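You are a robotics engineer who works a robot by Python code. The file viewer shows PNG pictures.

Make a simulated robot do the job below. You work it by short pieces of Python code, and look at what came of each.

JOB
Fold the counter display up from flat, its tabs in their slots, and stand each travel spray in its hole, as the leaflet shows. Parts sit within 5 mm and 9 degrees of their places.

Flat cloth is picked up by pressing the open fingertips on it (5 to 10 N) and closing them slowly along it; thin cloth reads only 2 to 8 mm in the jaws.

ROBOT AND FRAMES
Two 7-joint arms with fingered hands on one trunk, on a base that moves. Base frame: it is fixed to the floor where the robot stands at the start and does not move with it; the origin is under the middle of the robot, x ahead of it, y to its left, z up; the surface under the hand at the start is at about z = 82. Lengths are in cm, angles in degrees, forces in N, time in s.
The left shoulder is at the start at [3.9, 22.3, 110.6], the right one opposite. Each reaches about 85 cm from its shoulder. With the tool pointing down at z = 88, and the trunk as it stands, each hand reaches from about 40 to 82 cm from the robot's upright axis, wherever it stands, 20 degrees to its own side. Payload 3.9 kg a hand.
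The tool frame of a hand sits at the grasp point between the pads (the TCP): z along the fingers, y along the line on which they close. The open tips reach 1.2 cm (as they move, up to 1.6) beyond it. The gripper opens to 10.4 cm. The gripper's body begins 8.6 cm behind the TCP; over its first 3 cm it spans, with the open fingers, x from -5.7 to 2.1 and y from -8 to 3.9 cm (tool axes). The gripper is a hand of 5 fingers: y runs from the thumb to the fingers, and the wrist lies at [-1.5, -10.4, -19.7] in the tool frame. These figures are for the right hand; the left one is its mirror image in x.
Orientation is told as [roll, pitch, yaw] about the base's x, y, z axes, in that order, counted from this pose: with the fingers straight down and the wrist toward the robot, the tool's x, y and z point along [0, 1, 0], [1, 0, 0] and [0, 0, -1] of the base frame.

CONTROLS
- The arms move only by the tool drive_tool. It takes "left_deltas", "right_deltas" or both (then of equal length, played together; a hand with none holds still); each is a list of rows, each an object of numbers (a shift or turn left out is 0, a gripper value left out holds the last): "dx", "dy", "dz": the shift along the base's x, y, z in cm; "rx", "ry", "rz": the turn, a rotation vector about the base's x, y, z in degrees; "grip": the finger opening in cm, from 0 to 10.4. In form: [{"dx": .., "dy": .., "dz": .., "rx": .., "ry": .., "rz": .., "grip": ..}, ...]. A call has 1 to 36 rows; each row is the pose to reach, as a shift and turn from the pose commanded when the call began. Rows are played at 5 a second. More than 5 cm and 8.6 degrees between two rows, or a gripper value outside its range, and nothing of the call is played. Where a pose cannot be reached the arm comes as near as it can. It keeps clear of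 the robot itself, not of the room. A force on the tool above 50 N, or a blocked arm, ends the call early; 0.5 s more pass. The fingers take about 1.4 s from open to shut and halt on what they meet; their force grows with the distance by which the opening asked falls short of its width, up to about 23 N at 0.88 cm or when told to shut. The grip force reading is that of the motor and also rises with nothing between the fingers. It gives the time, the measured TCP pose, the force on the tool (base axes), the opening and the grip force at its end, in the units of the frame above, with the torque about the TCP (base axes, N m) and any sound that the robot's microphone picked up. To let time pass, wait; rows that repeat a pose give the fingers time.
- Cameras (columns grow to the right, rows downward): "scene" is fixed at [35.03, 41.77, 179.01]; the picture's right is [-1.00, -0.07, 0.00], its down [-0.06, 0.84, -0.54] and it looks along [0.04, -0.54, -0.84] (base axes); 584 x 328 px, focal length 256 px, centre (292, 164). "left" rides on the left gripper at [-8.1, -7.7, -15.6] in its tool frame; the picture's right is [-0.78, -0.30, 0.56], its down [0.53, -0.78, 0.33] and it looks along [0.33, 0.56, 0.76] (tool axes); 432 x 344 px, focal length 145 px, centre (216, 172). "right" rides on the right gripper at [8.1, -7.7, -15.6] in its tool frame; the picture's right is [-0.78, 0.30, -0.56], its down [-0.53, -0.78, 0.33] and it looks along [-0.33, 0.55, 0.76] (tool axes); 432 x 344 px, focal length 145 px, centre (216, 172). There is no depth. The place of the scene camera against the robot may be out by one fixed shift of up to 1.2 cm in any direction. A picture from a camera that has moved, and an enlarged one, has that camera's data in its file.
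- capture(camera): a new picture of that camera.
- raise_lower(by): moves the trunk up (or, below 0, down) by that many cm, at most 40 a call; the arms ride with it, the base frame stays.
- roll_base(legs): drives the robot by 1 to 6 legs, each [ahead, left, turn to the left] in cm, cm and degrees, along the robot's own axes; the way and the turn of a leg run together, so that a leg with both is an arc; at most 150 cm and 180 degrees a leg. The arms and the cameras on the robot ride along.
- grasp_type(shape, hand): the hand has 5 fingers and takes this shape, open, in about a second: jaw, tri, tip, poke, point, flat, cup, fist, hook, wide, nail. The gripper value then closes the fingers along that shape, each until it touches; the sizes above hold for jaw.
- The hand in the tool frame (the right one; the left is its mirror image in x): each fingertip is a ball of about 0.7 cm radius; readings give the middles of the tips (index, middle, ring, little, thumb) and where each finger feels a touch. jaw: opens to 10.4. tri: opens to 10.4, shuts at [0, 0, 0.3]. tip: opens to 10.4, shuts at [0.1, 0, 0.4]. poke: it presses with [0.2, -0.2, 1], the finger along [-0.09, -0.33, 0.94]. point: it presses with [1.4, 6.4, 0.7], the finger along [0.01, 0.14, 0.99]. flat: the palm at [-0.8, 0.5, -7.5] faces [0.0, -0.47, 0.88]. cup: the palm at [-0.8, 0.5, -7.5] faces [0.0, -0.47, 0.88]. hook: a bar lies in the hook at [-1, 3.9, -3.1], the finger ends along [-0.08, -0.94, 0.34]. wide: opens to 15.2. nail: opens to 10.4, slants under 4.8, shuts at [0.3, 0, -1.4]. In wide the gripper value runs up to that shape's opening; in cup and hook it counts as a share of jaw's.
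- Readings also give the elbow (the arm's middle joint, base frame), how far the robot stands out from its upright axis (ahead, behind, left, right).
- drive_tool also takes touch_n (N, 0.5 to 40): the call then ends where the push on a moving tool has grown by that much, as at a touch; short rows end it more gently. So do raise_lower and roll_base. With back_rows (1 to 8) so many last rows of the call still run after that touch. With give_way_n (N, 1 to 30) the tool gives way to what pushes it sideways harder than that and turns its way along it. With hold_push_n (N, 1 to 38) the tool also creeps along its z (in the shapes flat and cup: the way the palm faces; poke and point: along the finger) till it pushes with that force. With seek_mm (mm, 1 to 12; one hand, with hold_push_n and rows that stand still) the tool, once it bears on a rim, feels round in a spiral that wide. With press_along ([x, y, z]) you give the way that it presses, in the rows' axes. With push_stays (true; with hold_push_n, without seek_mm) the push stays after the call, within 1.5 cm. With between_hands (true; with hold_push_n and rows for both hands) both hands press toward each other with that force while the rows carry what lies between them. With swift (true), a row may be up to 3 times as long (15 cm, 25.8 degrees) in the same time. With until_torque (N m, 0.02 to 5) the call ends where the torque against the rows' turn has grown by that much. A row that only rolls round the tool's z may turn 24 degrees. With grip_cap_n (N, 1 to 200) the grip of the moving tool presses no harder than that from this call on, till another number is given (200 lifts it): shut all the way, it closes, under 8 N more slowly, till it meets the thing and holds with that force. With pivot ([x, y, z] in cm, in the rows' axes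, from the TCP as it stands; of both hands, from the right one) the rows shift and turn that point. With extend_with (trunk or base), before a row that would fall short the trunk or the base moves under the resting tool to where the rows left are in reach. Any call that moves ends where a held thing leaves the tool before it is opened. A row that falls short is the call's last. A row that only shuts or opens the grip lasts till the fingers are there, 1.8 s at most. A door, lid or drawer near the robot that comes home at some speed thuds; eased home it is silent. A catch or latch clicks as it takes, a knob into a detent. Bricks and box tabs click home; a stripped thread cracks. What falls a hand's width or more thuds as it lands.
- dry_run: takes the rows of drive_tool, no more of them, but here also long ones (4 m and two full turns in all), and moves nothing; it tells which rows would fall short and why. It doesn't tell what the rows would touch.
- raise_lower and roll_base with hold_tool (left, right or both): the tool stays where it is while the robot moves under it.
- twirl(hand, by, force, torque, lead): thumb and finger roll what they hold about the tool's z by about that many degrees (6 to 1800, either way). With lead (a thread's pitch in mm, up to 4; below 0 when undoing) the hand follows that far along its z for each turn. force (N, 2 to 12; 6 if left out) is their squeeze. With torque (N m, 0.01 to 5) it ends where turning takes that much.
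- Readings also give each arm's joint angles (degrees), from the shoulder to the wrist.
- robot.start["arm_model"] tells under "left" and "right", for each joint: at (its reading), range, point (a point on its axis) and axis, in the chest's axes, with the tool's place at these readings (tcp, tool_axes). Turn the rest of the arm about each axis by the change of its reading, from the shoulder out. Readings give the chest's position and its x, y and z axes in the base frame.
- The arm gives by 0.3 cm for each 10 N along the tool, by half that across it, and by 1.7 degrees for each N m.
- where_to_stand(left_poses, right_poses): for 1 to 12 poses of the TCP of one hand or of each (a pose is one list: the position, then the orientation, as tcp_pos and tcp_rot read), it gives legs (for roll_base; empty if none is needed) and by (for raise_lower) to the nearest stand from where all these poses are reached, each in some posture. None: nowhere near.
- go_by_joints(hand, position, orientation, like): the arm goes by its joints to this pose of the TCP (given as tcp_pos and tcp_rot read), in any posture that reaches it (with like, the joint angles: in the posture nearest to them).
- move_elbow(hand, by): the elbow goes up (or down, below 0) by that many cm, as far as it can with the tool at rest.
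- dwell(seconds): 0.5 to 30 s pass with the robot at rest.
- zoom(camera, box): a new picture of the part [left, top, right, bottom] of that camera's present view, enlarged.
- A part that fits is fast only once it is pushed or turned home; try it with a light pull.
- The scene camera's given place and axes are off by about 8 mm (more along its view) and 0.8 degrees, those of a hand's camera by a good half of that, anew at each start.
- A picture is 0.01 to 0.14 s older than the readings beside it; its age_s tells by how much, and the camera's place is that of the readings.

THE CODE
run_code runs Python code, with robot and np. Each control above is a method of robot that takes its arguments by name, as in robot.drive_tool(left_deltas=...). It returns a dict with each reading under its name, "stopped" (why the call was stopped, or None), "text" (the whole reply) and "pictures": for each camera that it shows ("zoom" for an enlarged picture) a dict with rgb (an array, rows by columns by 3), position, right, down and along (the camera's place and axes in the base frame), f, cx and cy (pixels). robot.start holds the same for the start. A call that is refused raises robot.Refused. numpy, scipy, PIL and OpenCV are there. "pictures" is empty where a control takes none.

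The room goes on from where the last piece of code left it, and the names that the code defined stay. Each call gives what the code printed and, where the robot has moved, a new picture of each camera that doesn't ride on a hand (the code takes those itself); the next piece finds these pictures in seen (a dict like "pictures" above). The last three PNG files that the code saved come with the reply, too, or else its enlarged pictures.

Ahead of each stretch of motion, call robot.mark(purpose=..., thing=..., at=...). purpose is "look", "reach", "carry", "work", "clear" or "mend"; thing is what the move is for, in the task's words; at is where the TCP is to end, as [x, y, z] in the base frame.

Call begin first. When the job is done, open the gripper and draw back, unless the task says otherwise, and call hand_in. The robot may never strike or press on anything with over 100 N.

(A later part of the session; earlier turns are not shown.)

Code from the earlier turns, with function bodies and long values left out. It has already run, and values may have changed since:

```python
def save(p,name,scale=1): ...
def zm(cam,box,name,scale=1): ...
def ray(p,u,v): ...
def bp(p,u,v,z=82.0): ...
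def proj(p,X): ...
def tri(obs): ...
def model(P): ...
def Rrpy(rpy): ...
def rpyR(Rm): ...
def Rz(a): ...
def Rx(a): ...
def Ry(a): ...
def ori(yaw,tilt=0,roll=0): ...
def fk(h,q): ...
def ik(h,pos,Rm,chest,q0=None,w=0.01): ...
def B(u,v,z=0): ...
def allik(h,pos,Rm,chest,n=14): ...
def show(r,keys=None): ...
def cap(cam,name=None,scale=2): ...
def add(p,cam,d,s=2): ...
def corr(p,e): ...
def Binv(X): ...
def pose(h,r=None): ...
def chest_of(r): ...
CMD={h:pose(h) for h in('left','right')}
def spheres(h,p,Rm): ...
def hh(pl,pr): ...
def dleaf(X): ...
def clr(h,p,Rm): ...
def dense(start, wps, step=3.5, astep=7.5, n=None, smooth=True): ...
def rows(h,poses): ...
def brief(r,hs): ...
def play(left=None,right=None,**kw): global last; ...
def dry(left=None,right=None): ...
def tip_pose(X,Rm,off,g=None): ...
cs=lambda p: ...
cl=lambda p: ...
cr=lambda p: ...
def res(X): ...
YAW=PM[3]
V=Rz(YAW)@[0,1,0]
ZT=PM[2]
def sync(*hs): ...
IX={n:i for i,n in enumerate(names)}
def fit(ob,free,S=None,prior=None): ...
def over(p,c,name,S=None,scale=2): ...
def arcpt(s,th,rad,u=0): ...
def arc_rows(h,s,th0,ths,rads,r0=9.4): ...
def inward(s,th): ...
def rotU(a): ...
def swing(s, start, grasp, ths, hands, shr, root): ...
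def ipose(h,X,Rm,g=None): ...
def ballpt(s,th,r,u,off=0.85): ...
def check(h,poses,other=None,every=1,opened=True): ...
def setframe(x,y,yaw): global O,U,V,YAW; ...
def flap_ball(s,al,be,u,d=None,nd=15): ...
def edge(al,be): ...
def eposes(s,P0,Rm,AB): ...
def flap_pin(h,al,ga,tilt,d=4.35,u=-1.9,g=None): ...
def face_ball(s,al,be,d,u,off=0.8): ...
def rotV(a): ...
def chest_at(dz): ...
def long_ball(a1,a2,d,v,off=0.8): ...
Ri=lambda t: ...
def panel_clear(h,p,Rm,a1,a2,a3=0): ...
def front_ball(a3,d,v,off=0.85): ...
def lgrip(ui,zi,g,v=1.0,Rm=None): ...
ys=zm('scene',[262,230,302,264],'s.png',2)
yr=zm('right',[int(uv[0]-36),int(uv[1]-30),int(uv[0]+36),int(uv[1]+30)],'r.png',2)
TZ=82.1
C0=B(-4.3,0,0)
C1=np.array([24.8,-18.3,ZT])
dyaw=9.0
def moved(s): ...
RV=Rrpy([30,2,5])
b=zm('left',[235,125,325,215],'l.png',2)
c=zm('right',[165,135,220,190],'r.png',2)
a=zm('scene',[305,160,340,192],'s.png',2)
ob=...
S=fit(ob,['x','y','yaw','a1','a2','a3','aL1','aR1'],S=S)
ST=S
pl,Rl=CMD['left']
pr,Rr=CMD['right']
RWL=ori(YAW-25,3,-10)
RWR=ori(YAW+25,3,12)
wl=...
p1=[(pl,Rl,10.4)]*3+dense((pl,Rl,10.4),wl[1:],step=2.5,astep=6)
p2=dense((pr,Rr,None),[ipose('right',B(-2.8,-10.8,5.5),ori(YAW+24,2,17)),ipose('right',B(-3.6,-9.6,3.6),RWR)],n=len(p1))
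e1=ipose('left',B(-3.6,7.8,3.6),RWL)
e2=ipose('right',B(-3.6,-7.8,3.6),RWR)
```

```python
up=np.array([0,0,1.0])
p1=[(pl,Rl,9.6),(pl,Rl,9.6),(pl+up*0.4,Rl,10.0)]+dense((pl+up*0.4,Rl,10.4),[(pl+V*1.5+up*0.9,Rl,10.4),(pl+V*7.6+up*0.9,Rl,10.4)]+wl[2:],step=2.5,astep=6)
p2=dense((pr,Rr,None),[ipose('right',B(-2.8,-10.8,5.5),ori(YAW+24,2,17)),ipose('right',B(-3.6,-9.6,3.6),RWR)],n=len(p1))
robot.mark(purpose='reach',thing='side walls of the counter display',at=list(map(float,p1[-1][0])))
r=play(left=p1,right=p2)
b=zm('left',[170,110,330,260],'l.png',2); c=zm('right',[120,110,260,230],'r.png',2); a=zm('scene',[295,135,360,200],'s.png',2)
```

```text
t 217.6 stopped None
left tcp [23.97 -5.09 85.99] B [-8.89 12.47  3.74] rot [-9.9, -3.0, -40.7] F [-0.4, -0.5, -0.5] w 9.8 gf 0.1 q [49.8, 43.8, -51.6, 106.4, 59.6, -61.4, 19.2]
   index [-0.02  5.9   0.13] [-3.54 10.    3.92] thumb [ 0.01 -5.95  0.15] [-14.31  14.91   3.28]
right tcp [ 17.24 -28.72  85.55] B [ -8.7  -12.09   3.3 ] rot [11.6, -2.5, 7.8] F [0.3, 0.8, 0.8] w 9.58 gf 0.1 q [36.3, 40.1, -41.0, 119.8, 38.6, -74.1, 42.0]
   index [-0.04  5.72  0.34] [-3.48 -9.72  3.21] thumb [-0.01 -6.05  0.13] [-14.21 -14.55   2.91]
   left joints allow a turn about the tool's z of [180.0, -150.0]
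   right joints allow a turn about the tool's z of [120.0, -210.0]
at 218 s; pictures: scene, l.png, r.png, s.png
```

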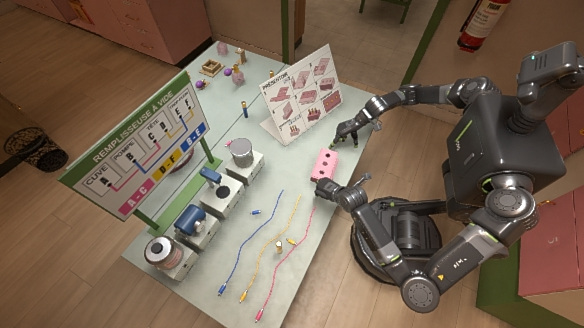

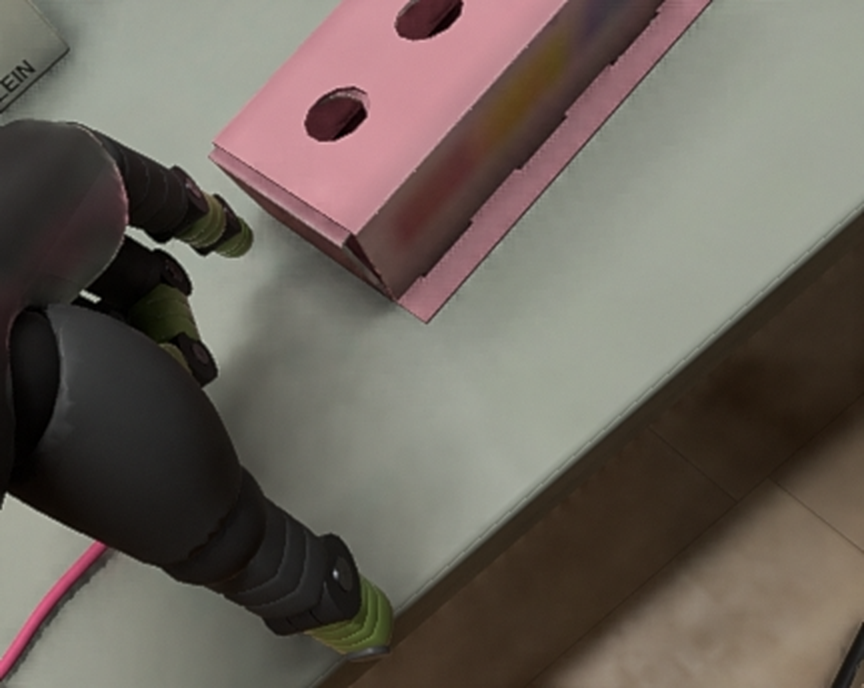

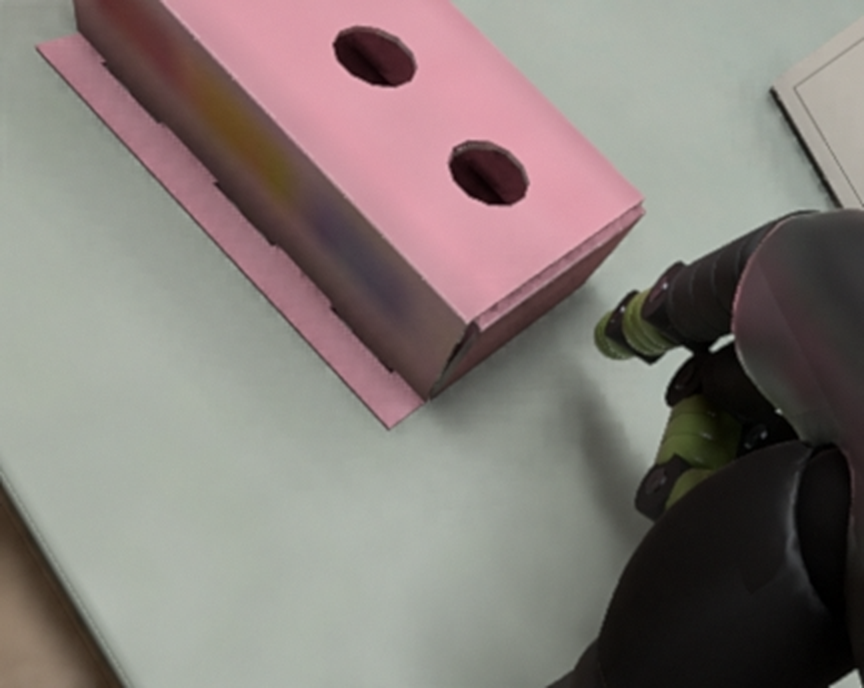

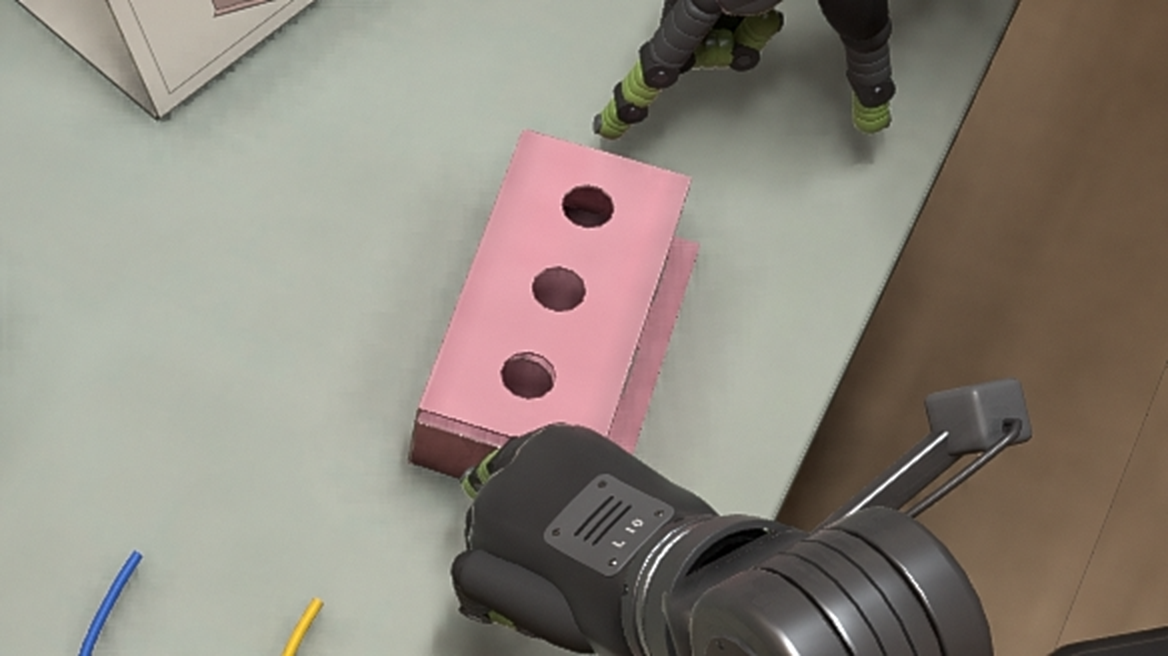

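```python
eL=ipose('left',B(-3.6,7.6,3.4),RWL,10.4); eR=ipose('right',B(-3.6,-7.7,3.8),RWR)
p1=dense((*CMD['left'],10.4),[eL],n=6); p2=dense((*CMD['right'],None),[eR],n=6)
robot.mark(purpose='work',thing='side walls of the counter display',at=list(map(float,p1[-1][0])))
r=play(left=p1,right=p2,touch_n=4)
b=zm('left',[170,110,290,220],'l.png',2); c=zm('right',[150,110,260,210],'r.png',2); a=zm('scene',[305,142,345,188],'s.png',2)
```

```text
t 220.5 stopped stopped in row 6 (right hand): the force on the tool changed by as much as was asked; the commanded pose now lies on the row's line, as far along as the tool got
left tcp [23.5  -6.76 85.78] B [-8.87 10.74  3.53] rot [-10.2, -2.5, -40.5] F [-0.3, 3.5, 0.6] w 9.98 gf 0.0 q [50.2, 41.4, -52.4, 106.4, 57.4, -62.8, 21.7]
   index [-0.03  5.4   0.37] [-3.98  8.44  3.41] thumb [ 0.01 -5.95  0.15] [-14.3   13.15   3.12]
right tcp [ 17.66 -27.21  85.79] B [ -8.72 -10.53   3.54] rot [11.4, -2.4, 7.3] F [-1.5, -2.9, -0.1] w 9.5 gf 0.0 q [37.5, 37.3, -42.3, 119.3, 36.4, -76.2, 43.6]
   index [-0.01  5.61  0.24] [-3.59 -8.24  3.54] thumb [-0.01 -6.05  0.13] [-14.26 -12.94   3.16]
   left_touch [[-0.31, 6.18, 0.71], None, None, None, None]
   right_touch [[0.37, 6.29, 0.68], None, None, None, None]
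   left joints allow a turn about the tool's z of [180.0, -150.0]
   right joints allow a turn about the tool's z of [50.0, -210.0]
   stopped in row 6 (right hand) the force on the tool changed by as much as was asked; the commanded pose now lies on the row's line, as far along as the tool got
at 221 s; pictures: scene, l.png, r.png, s.png
```

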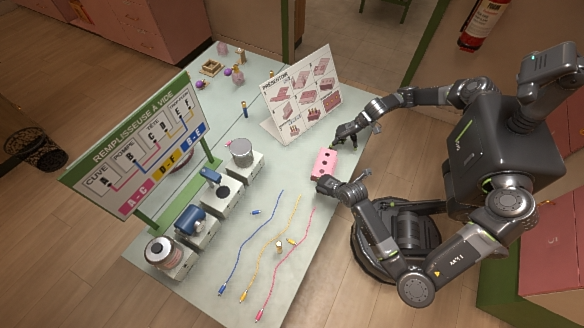

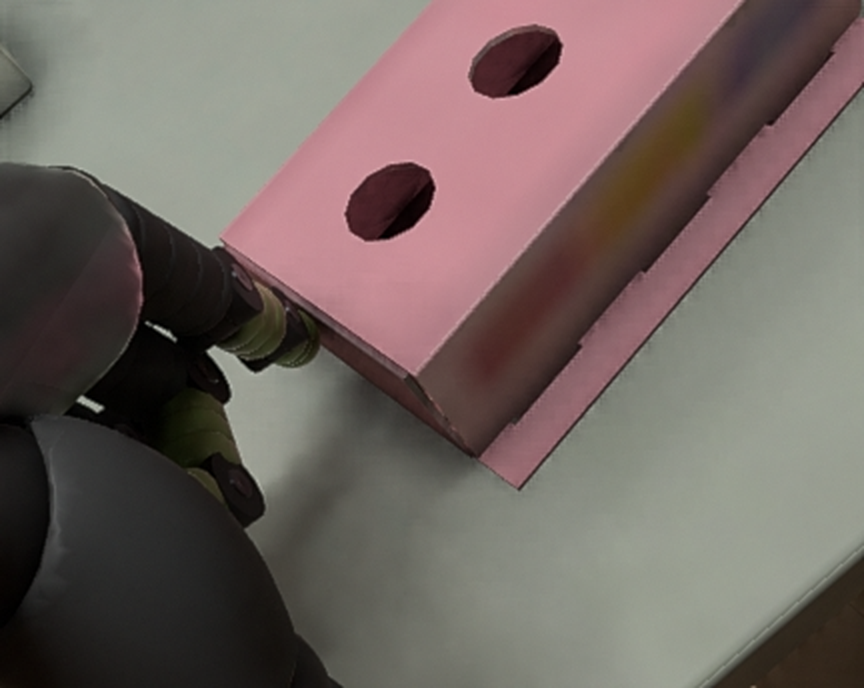

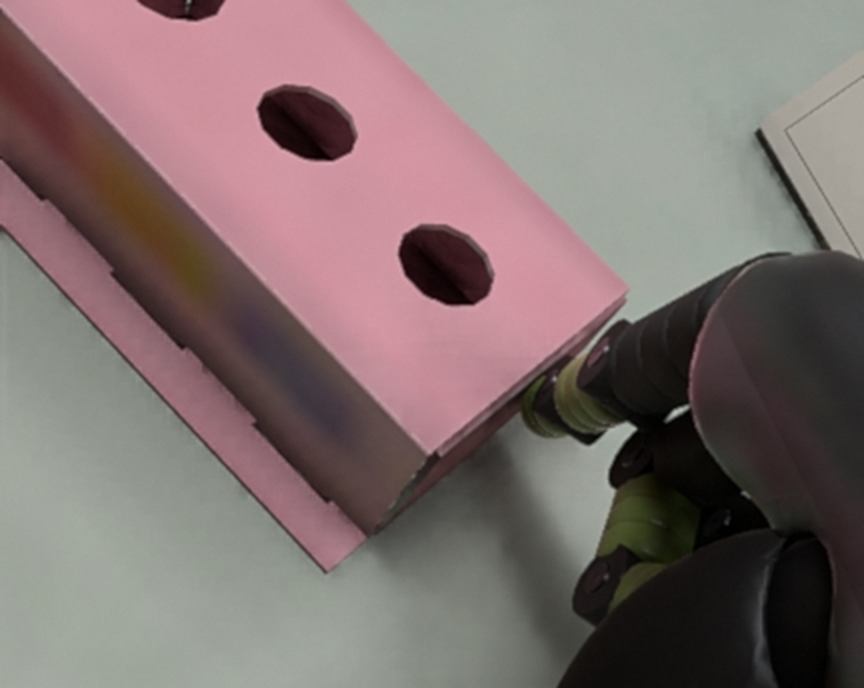

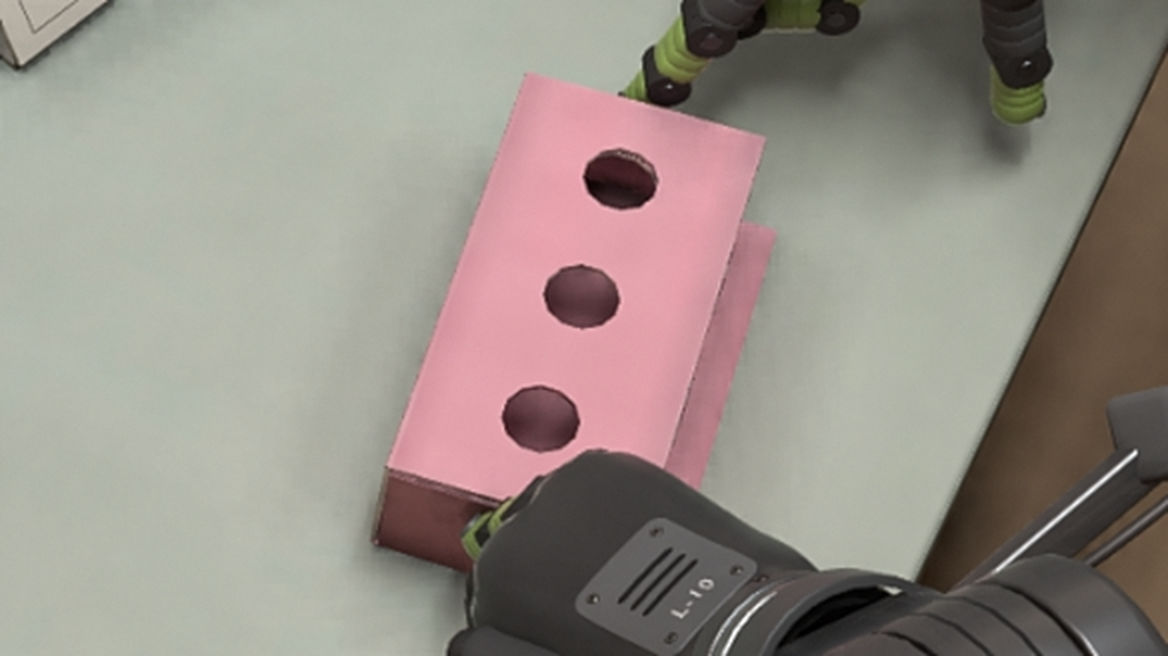

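```python
pl,Rl=CMD['left']; pr,Rr=CMD['right']
YS=np.array([41.08,17.96,TZ])
RY=ori(10,0,0)
preY=(YS+np.array([-4.5,-4.0,17.0]),ori(0,2,0),10.4)
p1=[(pl+V*d,Rl,10.4) for d in (0.3,0.7,1.5)]+dense((pl+V*1.5,Rl,10.4),[(pl+V*3.5+np.array([0,0,4.5]),Rl,10.4),(np.array([29.0,4.0,97.0]),ori(-18,2,-4),10.4),preY],step=3.6)
RV=Rrpy([24,-2,8])
p2=[(pr-V*d,Rr,None) for d in (0.3,0.7,1.5)]+dense((pr-V*1.5,Rr,None),[(np.array([16.0,-33.0,88.0]),RV,None)],n=6)
p2+=[p2[-1]]*(len(p1)-len(p2))
check('left',p1,other=p2,every=3); check('right',p2,other=p1,every=4); dry(left=p1,right=p2)
for yw in (-25,-35): print(hh((B(-3.65,0,9.0),ori(yw)),p2[-1][:2]),hh((B(-3.65,0,14.0),ori(yw)),p2[-1][:2]))
```

```text
0 idx [-3.6  8.6  3.6] thumb [-14.3  13.4   3.1] hh 13.6 (11, 11) leaf 27.4 tab 5.2 q [ 60.  46. -65. 106.  61. -56.  26.] 0.0
3 idx [-3.6 10.4  5. ] thumb [-14.3  15.3   4.5] hh 17.4 (11, 11) leaf 28.9 tab 6.6 q [ 61.  48. -65. 107.  65. -56.  24.] 0.0
6 idx [-2.  17.6 11.7] thumb [-13.5  20.   11.3] hh 25.6 (11, 11) leaf 34.5 tab 13.5 q [ 75.  55. -70. 109.  66. -62.  36.] 0.0
9 idx [ 0.9 27.7 15.5] thumb [-10.8  26.6  15.2] hh 32.7 (11, 11) leaf 41.3 tab 17.5 q [ 85.  57. -75. 103.  62. -68.  45.] 0.0
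12 idx [ 3.4 35.9 16.8] thumb [-7.9 32.6 16.4] hh 38.5 (11, 11) leaf 46.4 tab 18.8 q [ 88.  56. -77.  92.  60. -71.  45.] 0.0
0 idx [-3.4 -8.4  3.6] thumb [-14.2 -13.2   3.1] hh 13.6 (11, 11) leaf 15.9 tab 5.2 q [ 59.  49. -69. 119.  42. -63.  60.] 0.0
4 idx [ -3.4 -10.9   4.2] thumb [-14.2 -15.7   3.7] hh 20.3 (11, 11) leaf 14.9 tab 5.6 q [ 55.  54. -64. 120.  48. -58.  55.] 0.0
8 idx [ -3.4 -14.1   5.8] thumb [-14.1 -18.9   5.4] hh 30.5 (11, 11) leaf 13.7 tab 6.4 q [ 48.  61. -55. 118.  64. -49.  44.] 0.0
12 idx [ -3.4 -14.1   5.8] thumb [-14.1 -18.9   5.4] hh 38.5 (11, 11) leaf 13.7 tab 6.4 q [ 48.  61. -55. 118.  64. -49.  44.] 0.0
every row is in reach
left fingertips at the last pose, as now bent (base frame): [[42.3, 13.7, 98.9], [36.0, 14.5, 103.8], [35.7, 16.2, 104.5], [35.5, 17.3, 105.1], [30.6, 13.8, 98.5]]
right fingertips at the last pose, as now bent (base frame): [[21.9, -31.9, 88.0], [15.8, -35.7, 92.0], [15.8, -37.5, 91.9], [15.9, -38.8, 92.1], [10.0, -33.7, 87.7]]
(np.float64(6.8), 11, 11) (np.float64(8.2), 11, 11)
(np.float64(8.2), 11, 11) (np.float64(9.5), 11, 11)
at 224 s; pictures: scene
```

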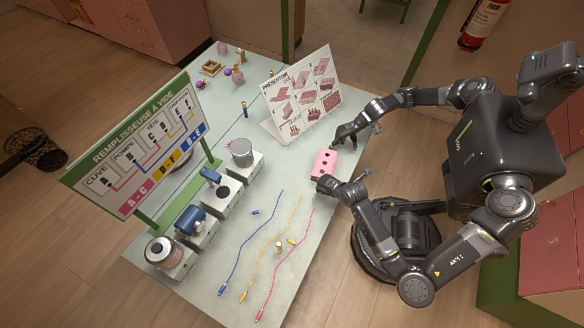

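```python
robot.mark(purpose='clear',thing='side walls of the counter display',at=list(map(float,p1[2][0])))
r=play(left=p1[:3],right=p2[:3])
b=zm('left',[170,110,290,220],'l.png',2); c=zm('right',[150,110,260,210],'r.png',2); a=zm('scene',[305,142,345,188],'s.png',2)
```

```text
t 224.9 stopped None
left tcp [23.94 -5.68 85.77] B [-8.76 11.9   3.52] rot [-10.4, -2.6, -40.9] F [0.3, 0.4, 0.0] w 9.68 gf 0.0 q [49.9, 43.0, -51.7, 105.8, 59.8, -61.8, 19.0]
   index [0.02 5.88 0.21] [-3.41  9.44  3.58] thumb [ 0.01 -5.95  0.15] [-14.16  14.35   3.1 ]
right tcp [ 17.27 -28.55  85.69] B [ -8.72 -11.92   3.44] rot [11.4, -2.4, 7.5] F [-0.5, -0.6, -0.2] w 9.08 gf 0.1 q [36.4, 39.7, -41.0, 120.1, 38.1, -74.9, 42.5]
   index [0.08 5.88 0.19] [-3.38 -9.44  3.52] thumb [-0.01 -6.05  0.13] [-14.25 -14.35   3.06]
   left joints allow a turn about the tool's z of [180.0, -150.0]
   right joints allow a turn about the tool's z of [120.0, -210.0]
at 226 s; pictures: scene, l.png, r.png, s.png
```

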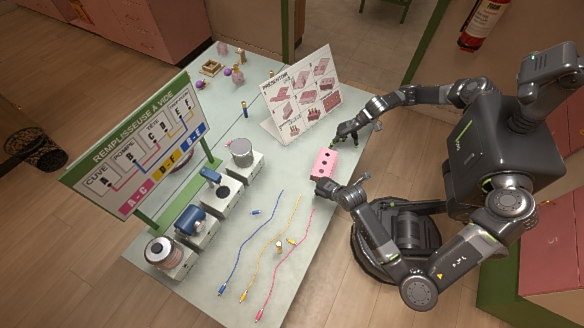

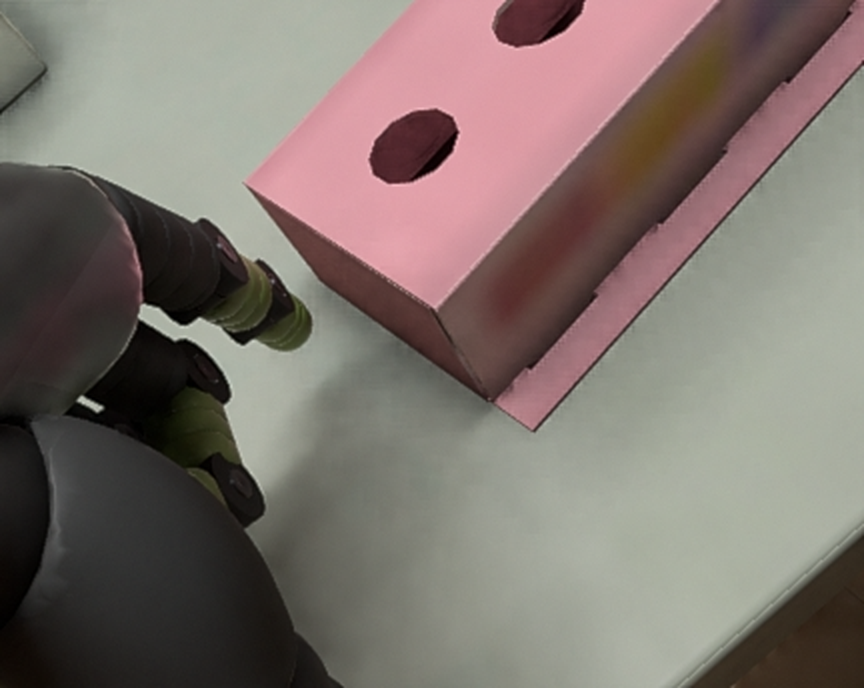

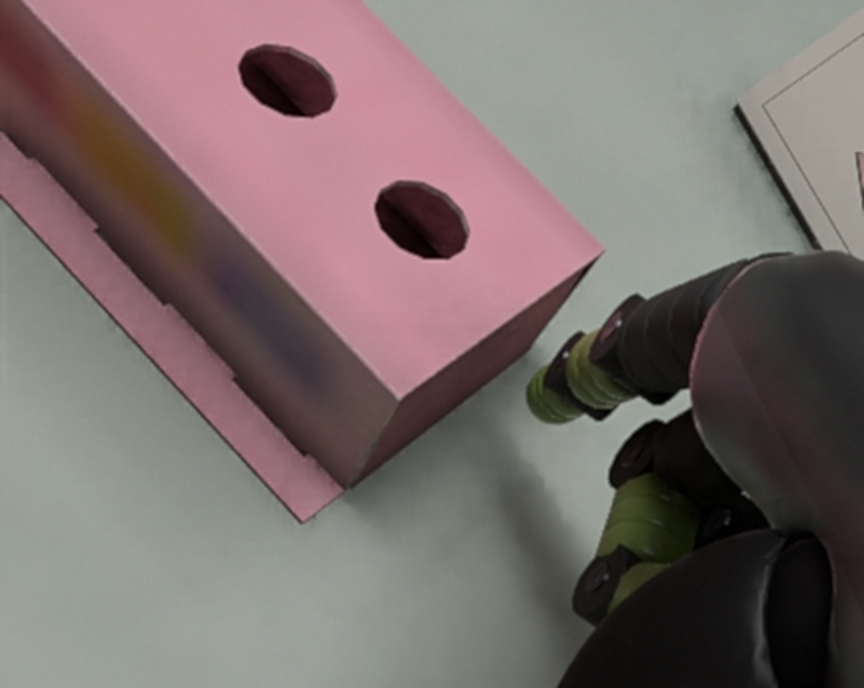

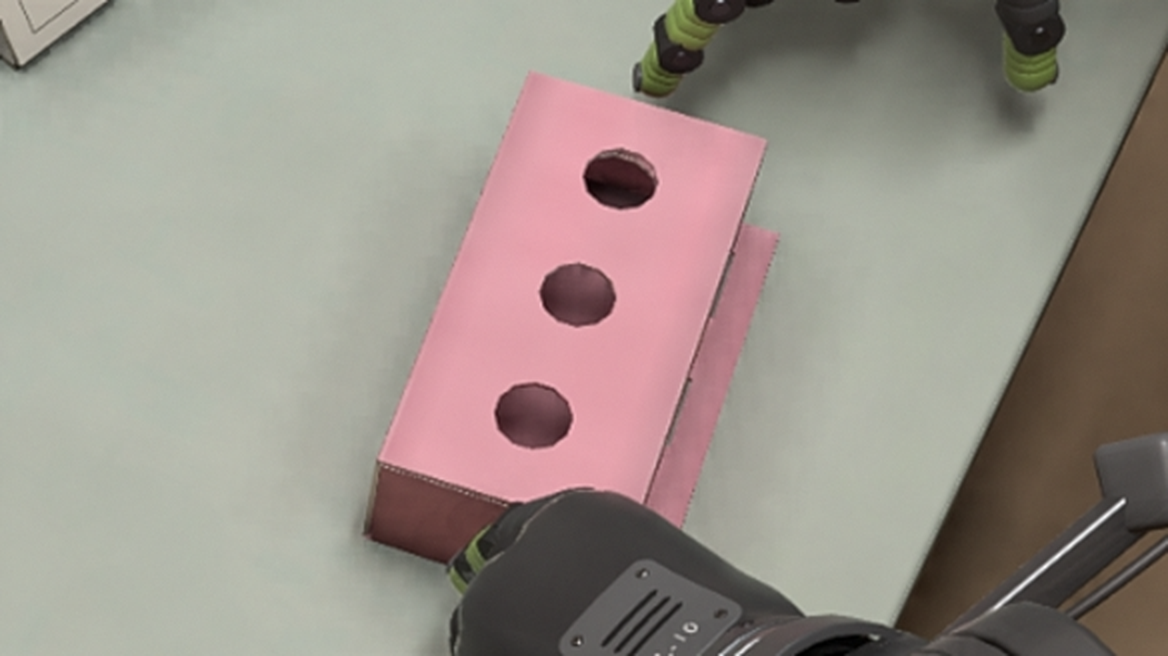

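```python
robot.mark(purpose='reach',thing='yellow travel spray',at=[41.1,18.0,90.6])
r=play(left=p1[3:],right=p2[3:])
r=robot.grasp_type(shape='tri',hand='left'); last=r; print(r['left_fingertips'],r['left_width'])
b=cap('left','l.png'); c=cap('right','r.png')
pp=robot.capture(camera='left')['pictures']['left']; uv=proj(cl(pp),YS+np.array([0,0,6])); print(uv)
b2=zm('left',[int(uv[0]-45),int(uv[1]-40),int(uv[0]+45),int(uv[1]+40)],'l2.png',2)
```

```text
t 228.1 stopped None
left tcp [36.34 13.73 98.86] B [-2.32 34.02 16.61] rot [-0.1, -2.2, -0.6] F [-0.3, 0.3, -0.4] w 9.67 gf 0.0 q [67.0, 49.4, -45.0, 92.7, 48.9, -82.7, 35.9]
   index [0.02 5.88 0.21] [ 3.33 35.63 16.63] thumb [ 0.01 -5.95  0.15] [-8.04 32.41 16.23]
right tcp [ 15.98 -32.85  87.97] B [ -8.74 -16.41   5.72] rot [23.9, -2.3, 8.5] F [0.1, 0.4, 0.6] w 9.08 gf 0.0 q [30.4, 50.3, -30.2, 118.2, 59.9, -62.9, 34.8]
   index [0.08 5.88 0.19] [ -3.47 -13.8    5.81] thumb [-0.01 -6.05  0.13] [-14.24 -18.91   5.35]
   left joints allow a turn about the tool's z of [110.0, -130.0]
   right joints allow a turn about the tool's z of [140.0, -200.0]
[[-0.72, 5.74, 0.22], [1.09, 5.3, 0.48], [2.52, -0.67, -5.59], [3.59, -0.85, -6.26], [0.01, -5.95, 0.15]] 10.1
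[224.24 198.81]
at 230 s; pictures: scene, l.png, r.png, l2.png
```

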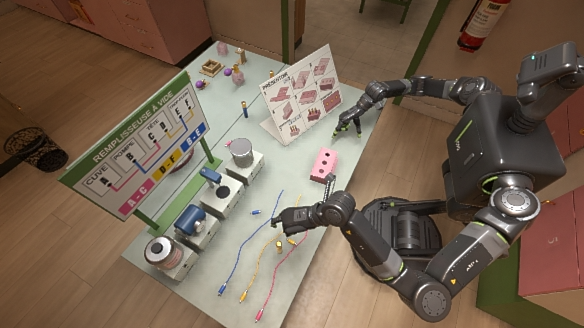

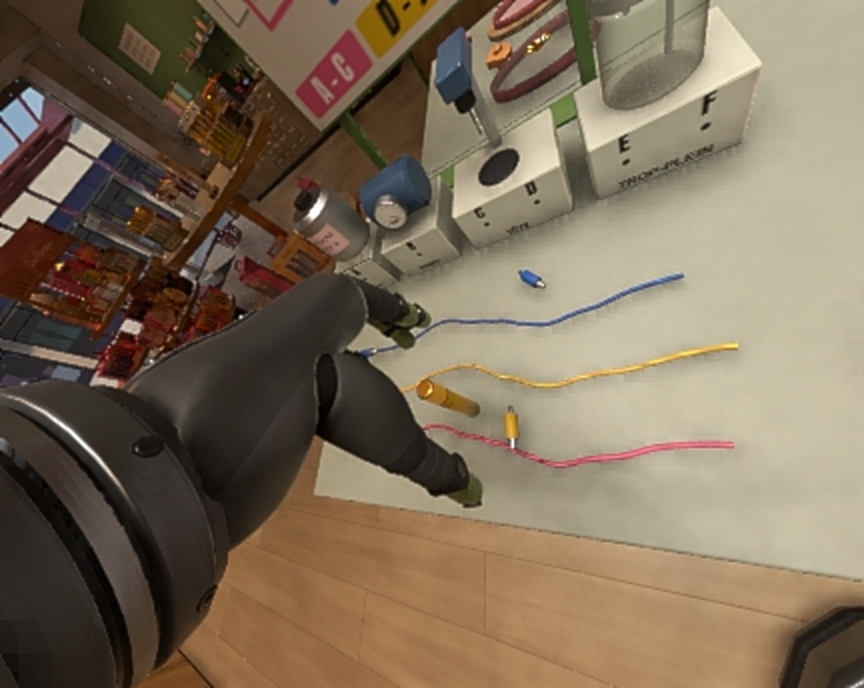

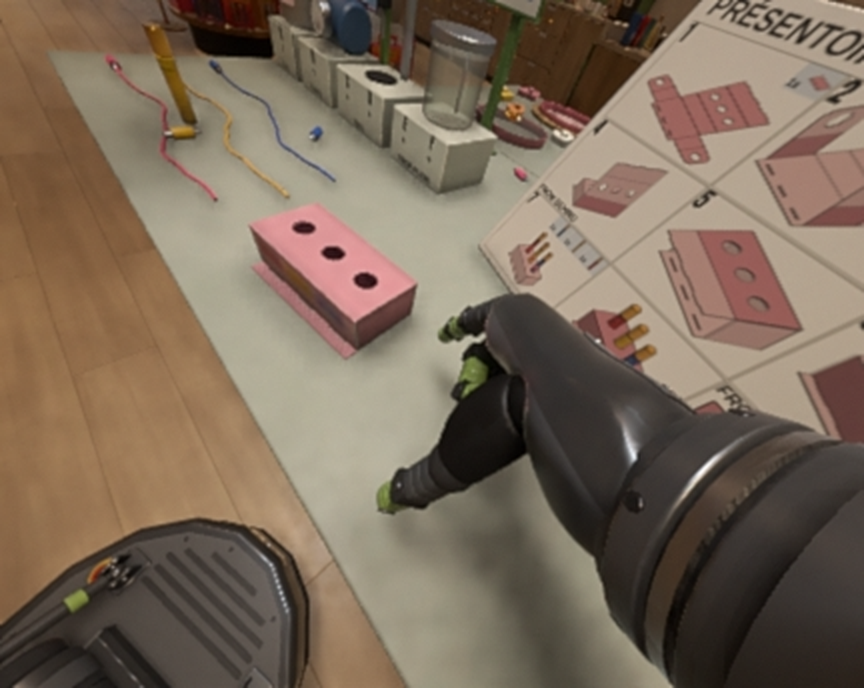

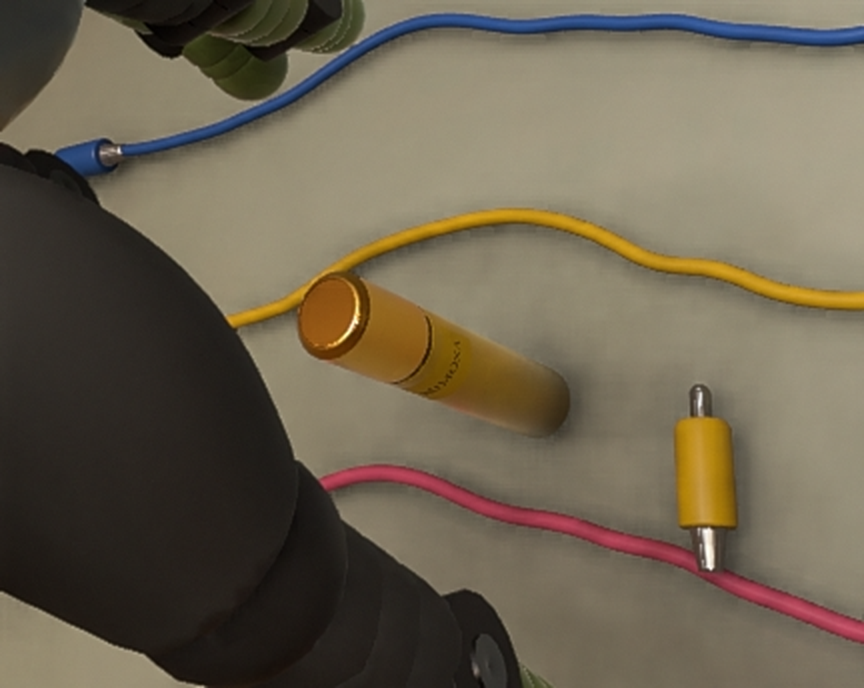

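```python
print(tri([(cl(b2),330/2,314/2),(cs(ys),523/2,263/2),(cr(yr),365/2,128/2)]))
print(bp(cl(b2),330/2,314/2,92.25),bp(cl(b2),541/2,401/2,82.2))
def cylhit(p,u,v,C,rad=1.03):
    o=np.array(p['position']); d=bp(p,u,v,0)-o; d/=np.linalg.norm(d)
    e=o[:2]-C[:2]; A=d[:2]@d[:2]; Bq=2*e@d[:2]; Cq=e@e-rad**2; D=Bq*Bq-4*A*Cq
    t=(-Bq-np.sqrt(max(D,0)))/(2*A); X=o+t*d
    return round(float(np.degrees(np.arctan2(X[1]-C[1],X[0]-C[0]))%360),1),round(float(X[2]),2),D>0
Cy=bp(cl(b2),330/2,314/2,92.25)
for uv in [(428,394),(449,372),(458,342)]: print(cylhit(cl(b2),uv[0]/2,uv[1]/2,Cy))
Cy2=bp(cr(yr),365/2,128/2,92.3)
for uv in [(402,314),(431,311),(461,304)]: print(cylhit(cr(yr),uv[0]/2,uv[1]/2,Cy2))
c2=zm('right',[120,95,220,185],'r.png',2); a2=zm('scene',[305,142,345,188],'s.png',2); b3=zm('left',[int(224-15),int(199-14),int(224+15),int(199+10)],'l2.png',2)
```

```text
(array([41.03, 18.03, 92.33]), [np.float64(0.052913525882541494), np.float64(0.018365060935867535), np.float64(0.05888176866743272)])
[41.05 18.13 92.25] [41.05 18.09 82.2 ]
(165.9, 88.36, np.True_)
(212.3, 88.54, np.True_)
(255.2, 88.43, np.True_)
(143.7, 88.3, np.False_)
(214.6, 88.48, np.True_)
(262.0, 88.42, np.True_)
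at 232 s; pictures: r.png, s.png, l2.png
```

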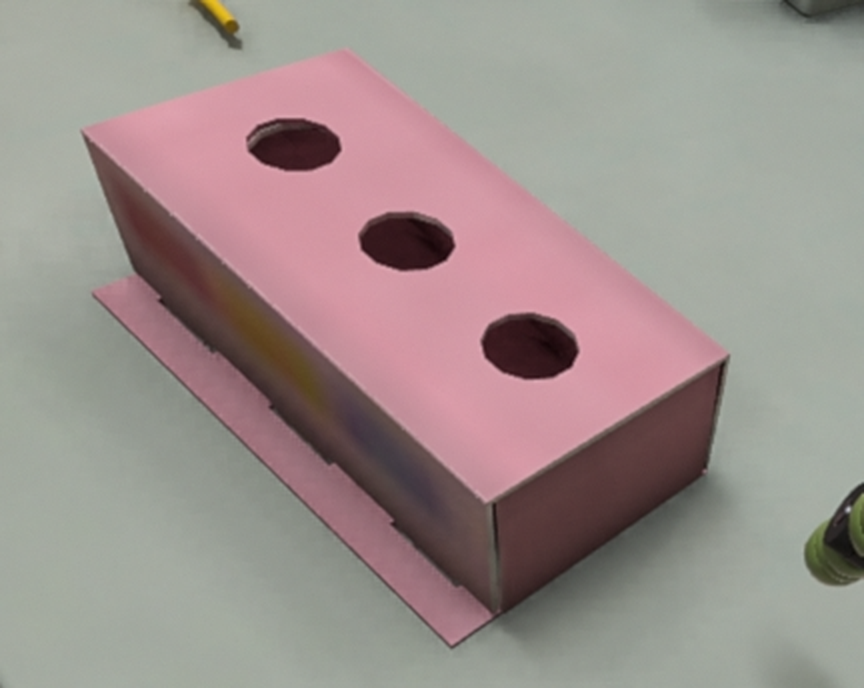

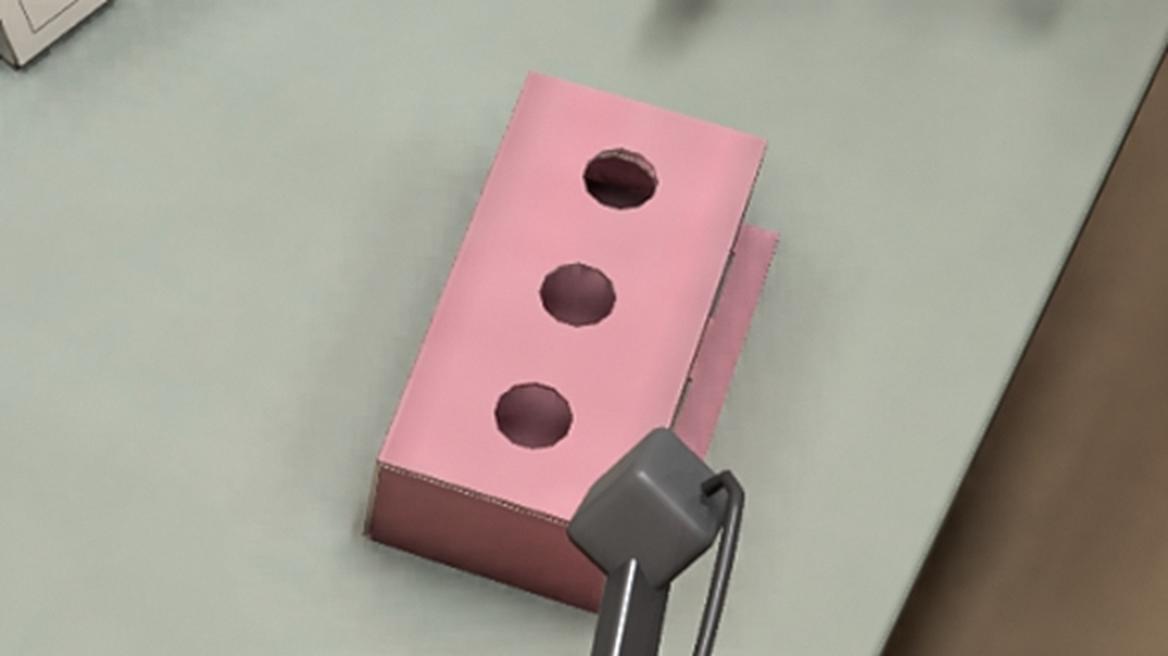

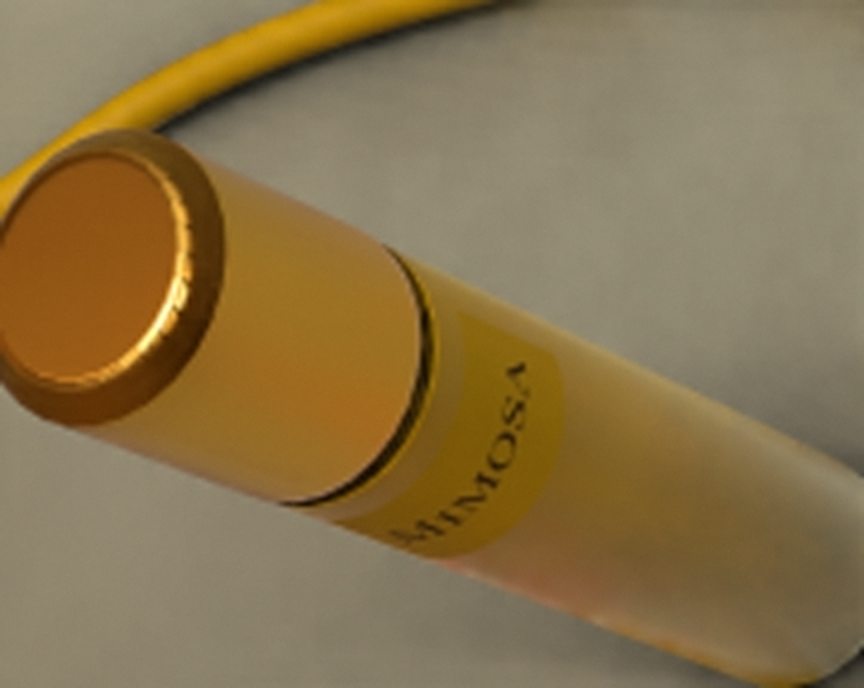

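```python
for uv in [(388,536),(480,478),(528,362),(563,385),(462,316)]: print(cylhit(cl(b3),uv[0]/2,uv[1]/2,Cy))
ob=[(c2,2,dict(tfR=(491,502),FR=(452,645),FL=(93,293),hM=(407,240),hR=(530,345),hL=(294,144),btR=(729,355),BR=(708,473),btL=(347,48),tfL=(83,131)),2),
    (a2,0,dict(btL=(378,460),tfR=(767,141),btR=(529,71),FR=(780,235),BL=(365,535),hR=(620,178),hM=(578,294),hL=(533,415)),2)]
S=fit(ob,['x','y','yaw','a1','a2'])
ST=S; setframe(*S[[IX['x'],IX['y'],IX['yaw']]])
HO={}
for k,u1,u2 in (('M',(407,240),(578,294)),('R',(530,345),(620,178)),('L',(294,144),(533,415))):
    HO[k],e=tri([(cr(c2),u1[0]/2,u1[1]/2),(cs(a2),u2[0]/2,u2[1]/2)]); print(k,HO[k],Binv(HO[k]),np.round(e,2))
z=HO['M'][2]
print('hole dia',np.linalg.norm(bp(cs(a2),539.5/2,294/2,z)-bp(cs(a2),616/2,294/2,z)),np.linalg.norm(bp(cs(a2),578/2,263/2,z)-bp(cs(a2),578/2,326/2,z)),np.linalg.norm(bp(cr(c2),359/2,240/2,z)-bp(cr(c2),455/2,241/2,z)))
```

```text
(160.4, 88.6, np.True_)
(206.9, 88.54, np.True_)
(259.5, 88.26, np.True_)
(256.1, 87.77, np.True_)
(267.5, 89.11, np.True_)
{'x': 29.21, 'y': -19.85, 'yaw': -16.77, 'a1': 91.57, 'a2': 89.5} rms 1.17
M [ 25.58 -18.76  86.87] [-3.79 -0.    4.62] [0.03 0.03]
R [ 24.32 -23.07  86.85] [-3.76 -4.49  4.6 ] [0.02 0.02]
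L [ 26.86 -14.46  86.87] [-3.81  4.49  4.62] [0.03 0.03]
hole dia 2.269038389104152 2.2393467988748537 2.2375715434348127
at 232 s; pictures: none, as the robot has not moved
```

```python
YS=np.array([41.05,18.07,TZ]); RY=ori(15,0,0)
gY=YS+np.array([0,0,9.1])-RY@np.array([0.1,0,0])
st=(*CMD['left'],10.4)
p1=dense(st,[(gY+np.array([-0.8,-0.7,5.0]),ori(12),None),(gY+np.array([0,0,3.2]),RY,None)],step=2.2,astep=5,smooth=False)
p1+=[(gY+np.array([0,0,d]),RY,None) for d in (1.9,0.9,0.3,0)]
n=len(p1); gs=np.interp(range(n),[0,n-5,n-1],[9.2,5.2,4.6]); p1=[(a_,b_,float(g)) for (a_,b_,_),g in zip(p1,gs)]
dry(left=p1); dry(left=[(B(-3.8,0,14.5),ori(-30),None),(B(-3.8,0,9),ori(-30),None)])
r=play(left=p1)
p,Rm=pose('left'); print('spray axis in tool',Rm.T@(YS+np.array([0,0,8.6])-p), r['left_fingertips'])
b2=zm('left',[175,140,275,230],'l2.png',2); c2=zm('right',[55,0,125,70],'r.png',2)
```

```text
every row is in reach
left fingertips at the last pose, as now bent (base frame): [[46.8, 18.3, 90.8], [46.5, 20.1, 90.7], [39.7, 20.0, 96.7], [39.4, 21.0, 97.3], [35.3, 16.2, 90.9]]
every row is in reach
left fingertips at the last pose, as now bent (base frame): [[30.0, -22.6, 90.8], [31.1, -21.2, 90.7], [26.2, -16.5, 96.7], [26.7, -15.5, 97.3], [20.4, -15.9, 90.9]]
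t 237.0 stopped None
left tcp [41.14 17.71 91.16] B [ 0.58 39.41  8.91] rot [0.2, -0.2, 14.8] F [-0.2, 0.1, 0.2] w 4.63 gf 0.1 q [64.8, 44.4, -48.9, 77.1, 39.5, -76.9, 44.2]
   index [-0.76  3.03  0.42] [ 3.56 40.35  8.5 ] thumb [-0.03 -3.17  0.34] [-2.1  37.72  8.56]
   left joints allow a turn about the tool's z of [80.0, -80.0]
spray axis in tool [0.37 0.   0.46] [[-0.76, 3.03, 0.42], [0.93, 3.05, 0.35], [2.52, -0.67, -5.59], [3.69, -0.75, -6.22], [-0.03, -3.17, 0.34]]
at 237 s; pictures: scene, l2.png, r.png
```

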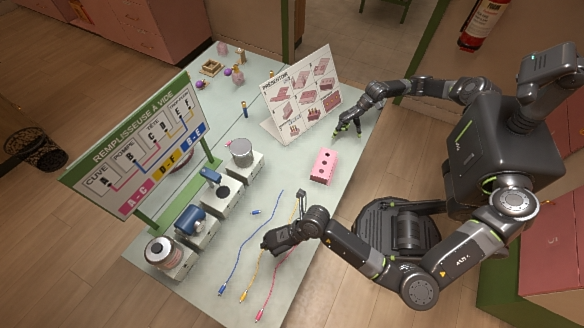

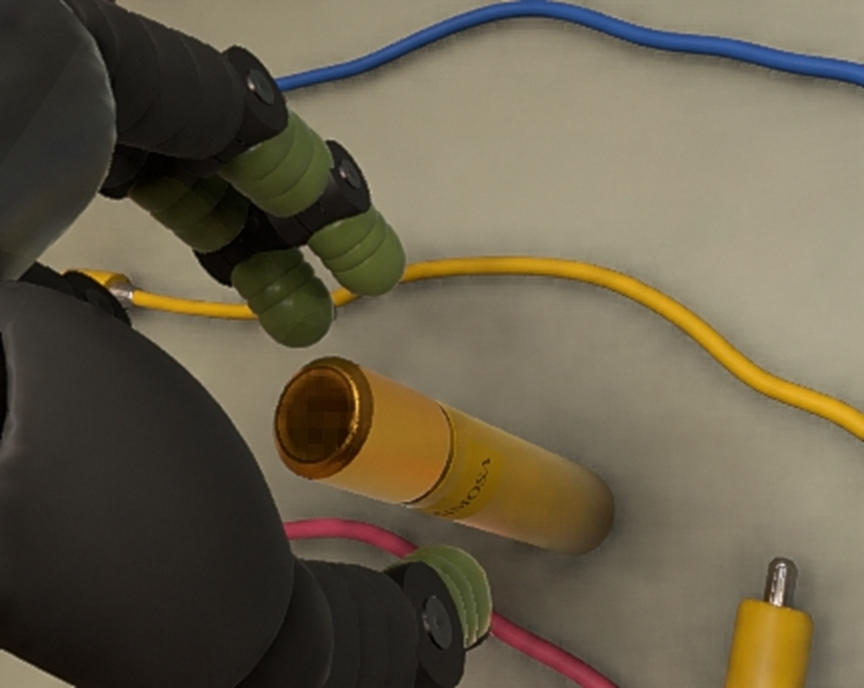

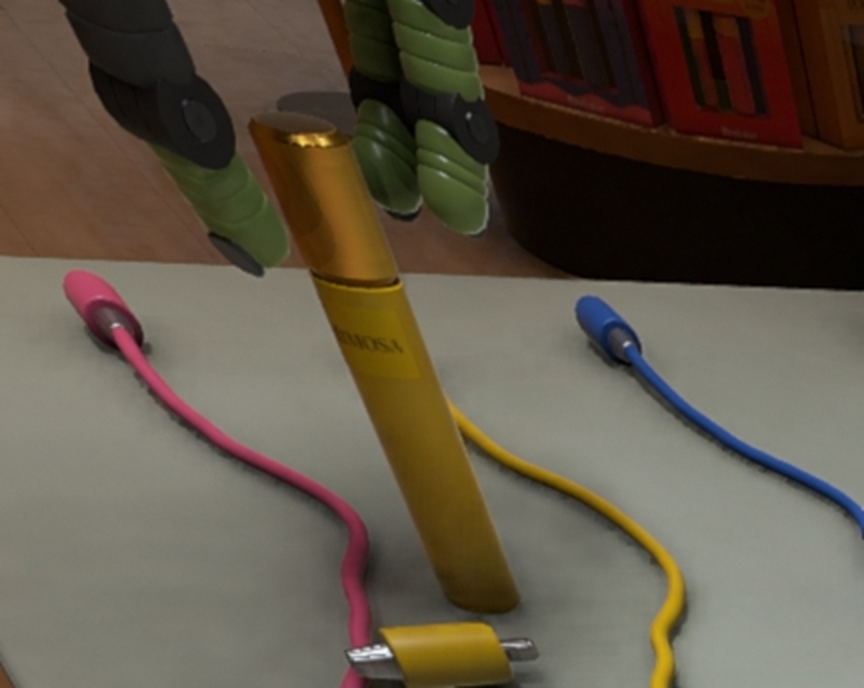

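```python
p,Rm=pose('left'); X=bp(cl(b2),320/2,417/2,92.25); print(Rm.T@(X-p))
pc0,Rc=CMD['left']; g2=pc0+Rm@np.array([0.32,0,0])
p1=[(g2,Rc,3.8),(g2,Rc,3.0),(g2,Rc,2.6),(g2,Rc,0),(g2,Rc,0),(g2,Rc,0)]
r=play(left=p1,grip_cap_n=6)
print(r['left_fingertips'])
b2=zm('left',[175,140,275,230],'l2.png',2); c2=zm('right',[55,0,125,70],'r.png',2)
```

```text
[ 0.37  0.3  -1.09]
t 242.8 stopped None
left tcp [41.06 17.96 91.22] B [ 0.43 39.62  8.97] rot [0.2, -0.2, 14.8] F [-0.8, -0.1, 0.7] w 1.05 gf 2.7 q [64.7, 44.6, -48.8, 77.2, 39.6, -76.8, 44.0]
   index [-0.94  0.36  0.39] [ 1.23 39.01  8.58] thumb [ 0.03 -1.7   0.26] [-1.03 38.76  8.7 ]
   left_mean force [-0.23, -0.12, 0.12]
   left_touch [None, [0.84, 0.84, 0.38], None, None, [0.19, -0.98, 0.35]]
   right_mean force [-0.03, -0.12, -0.09]
   left joints allow a turn about the tool's z of [80.0, -80.0]
[[-0.94, 0.36, 0.39], [0.96, 1.47, 0.41], [2.5, -0.68, -5.52], [3.62, -0.84, -6.21], [0.03, -1.7, 0.26]]
at 243 s; pictures: scene, l2.png, r.png
```

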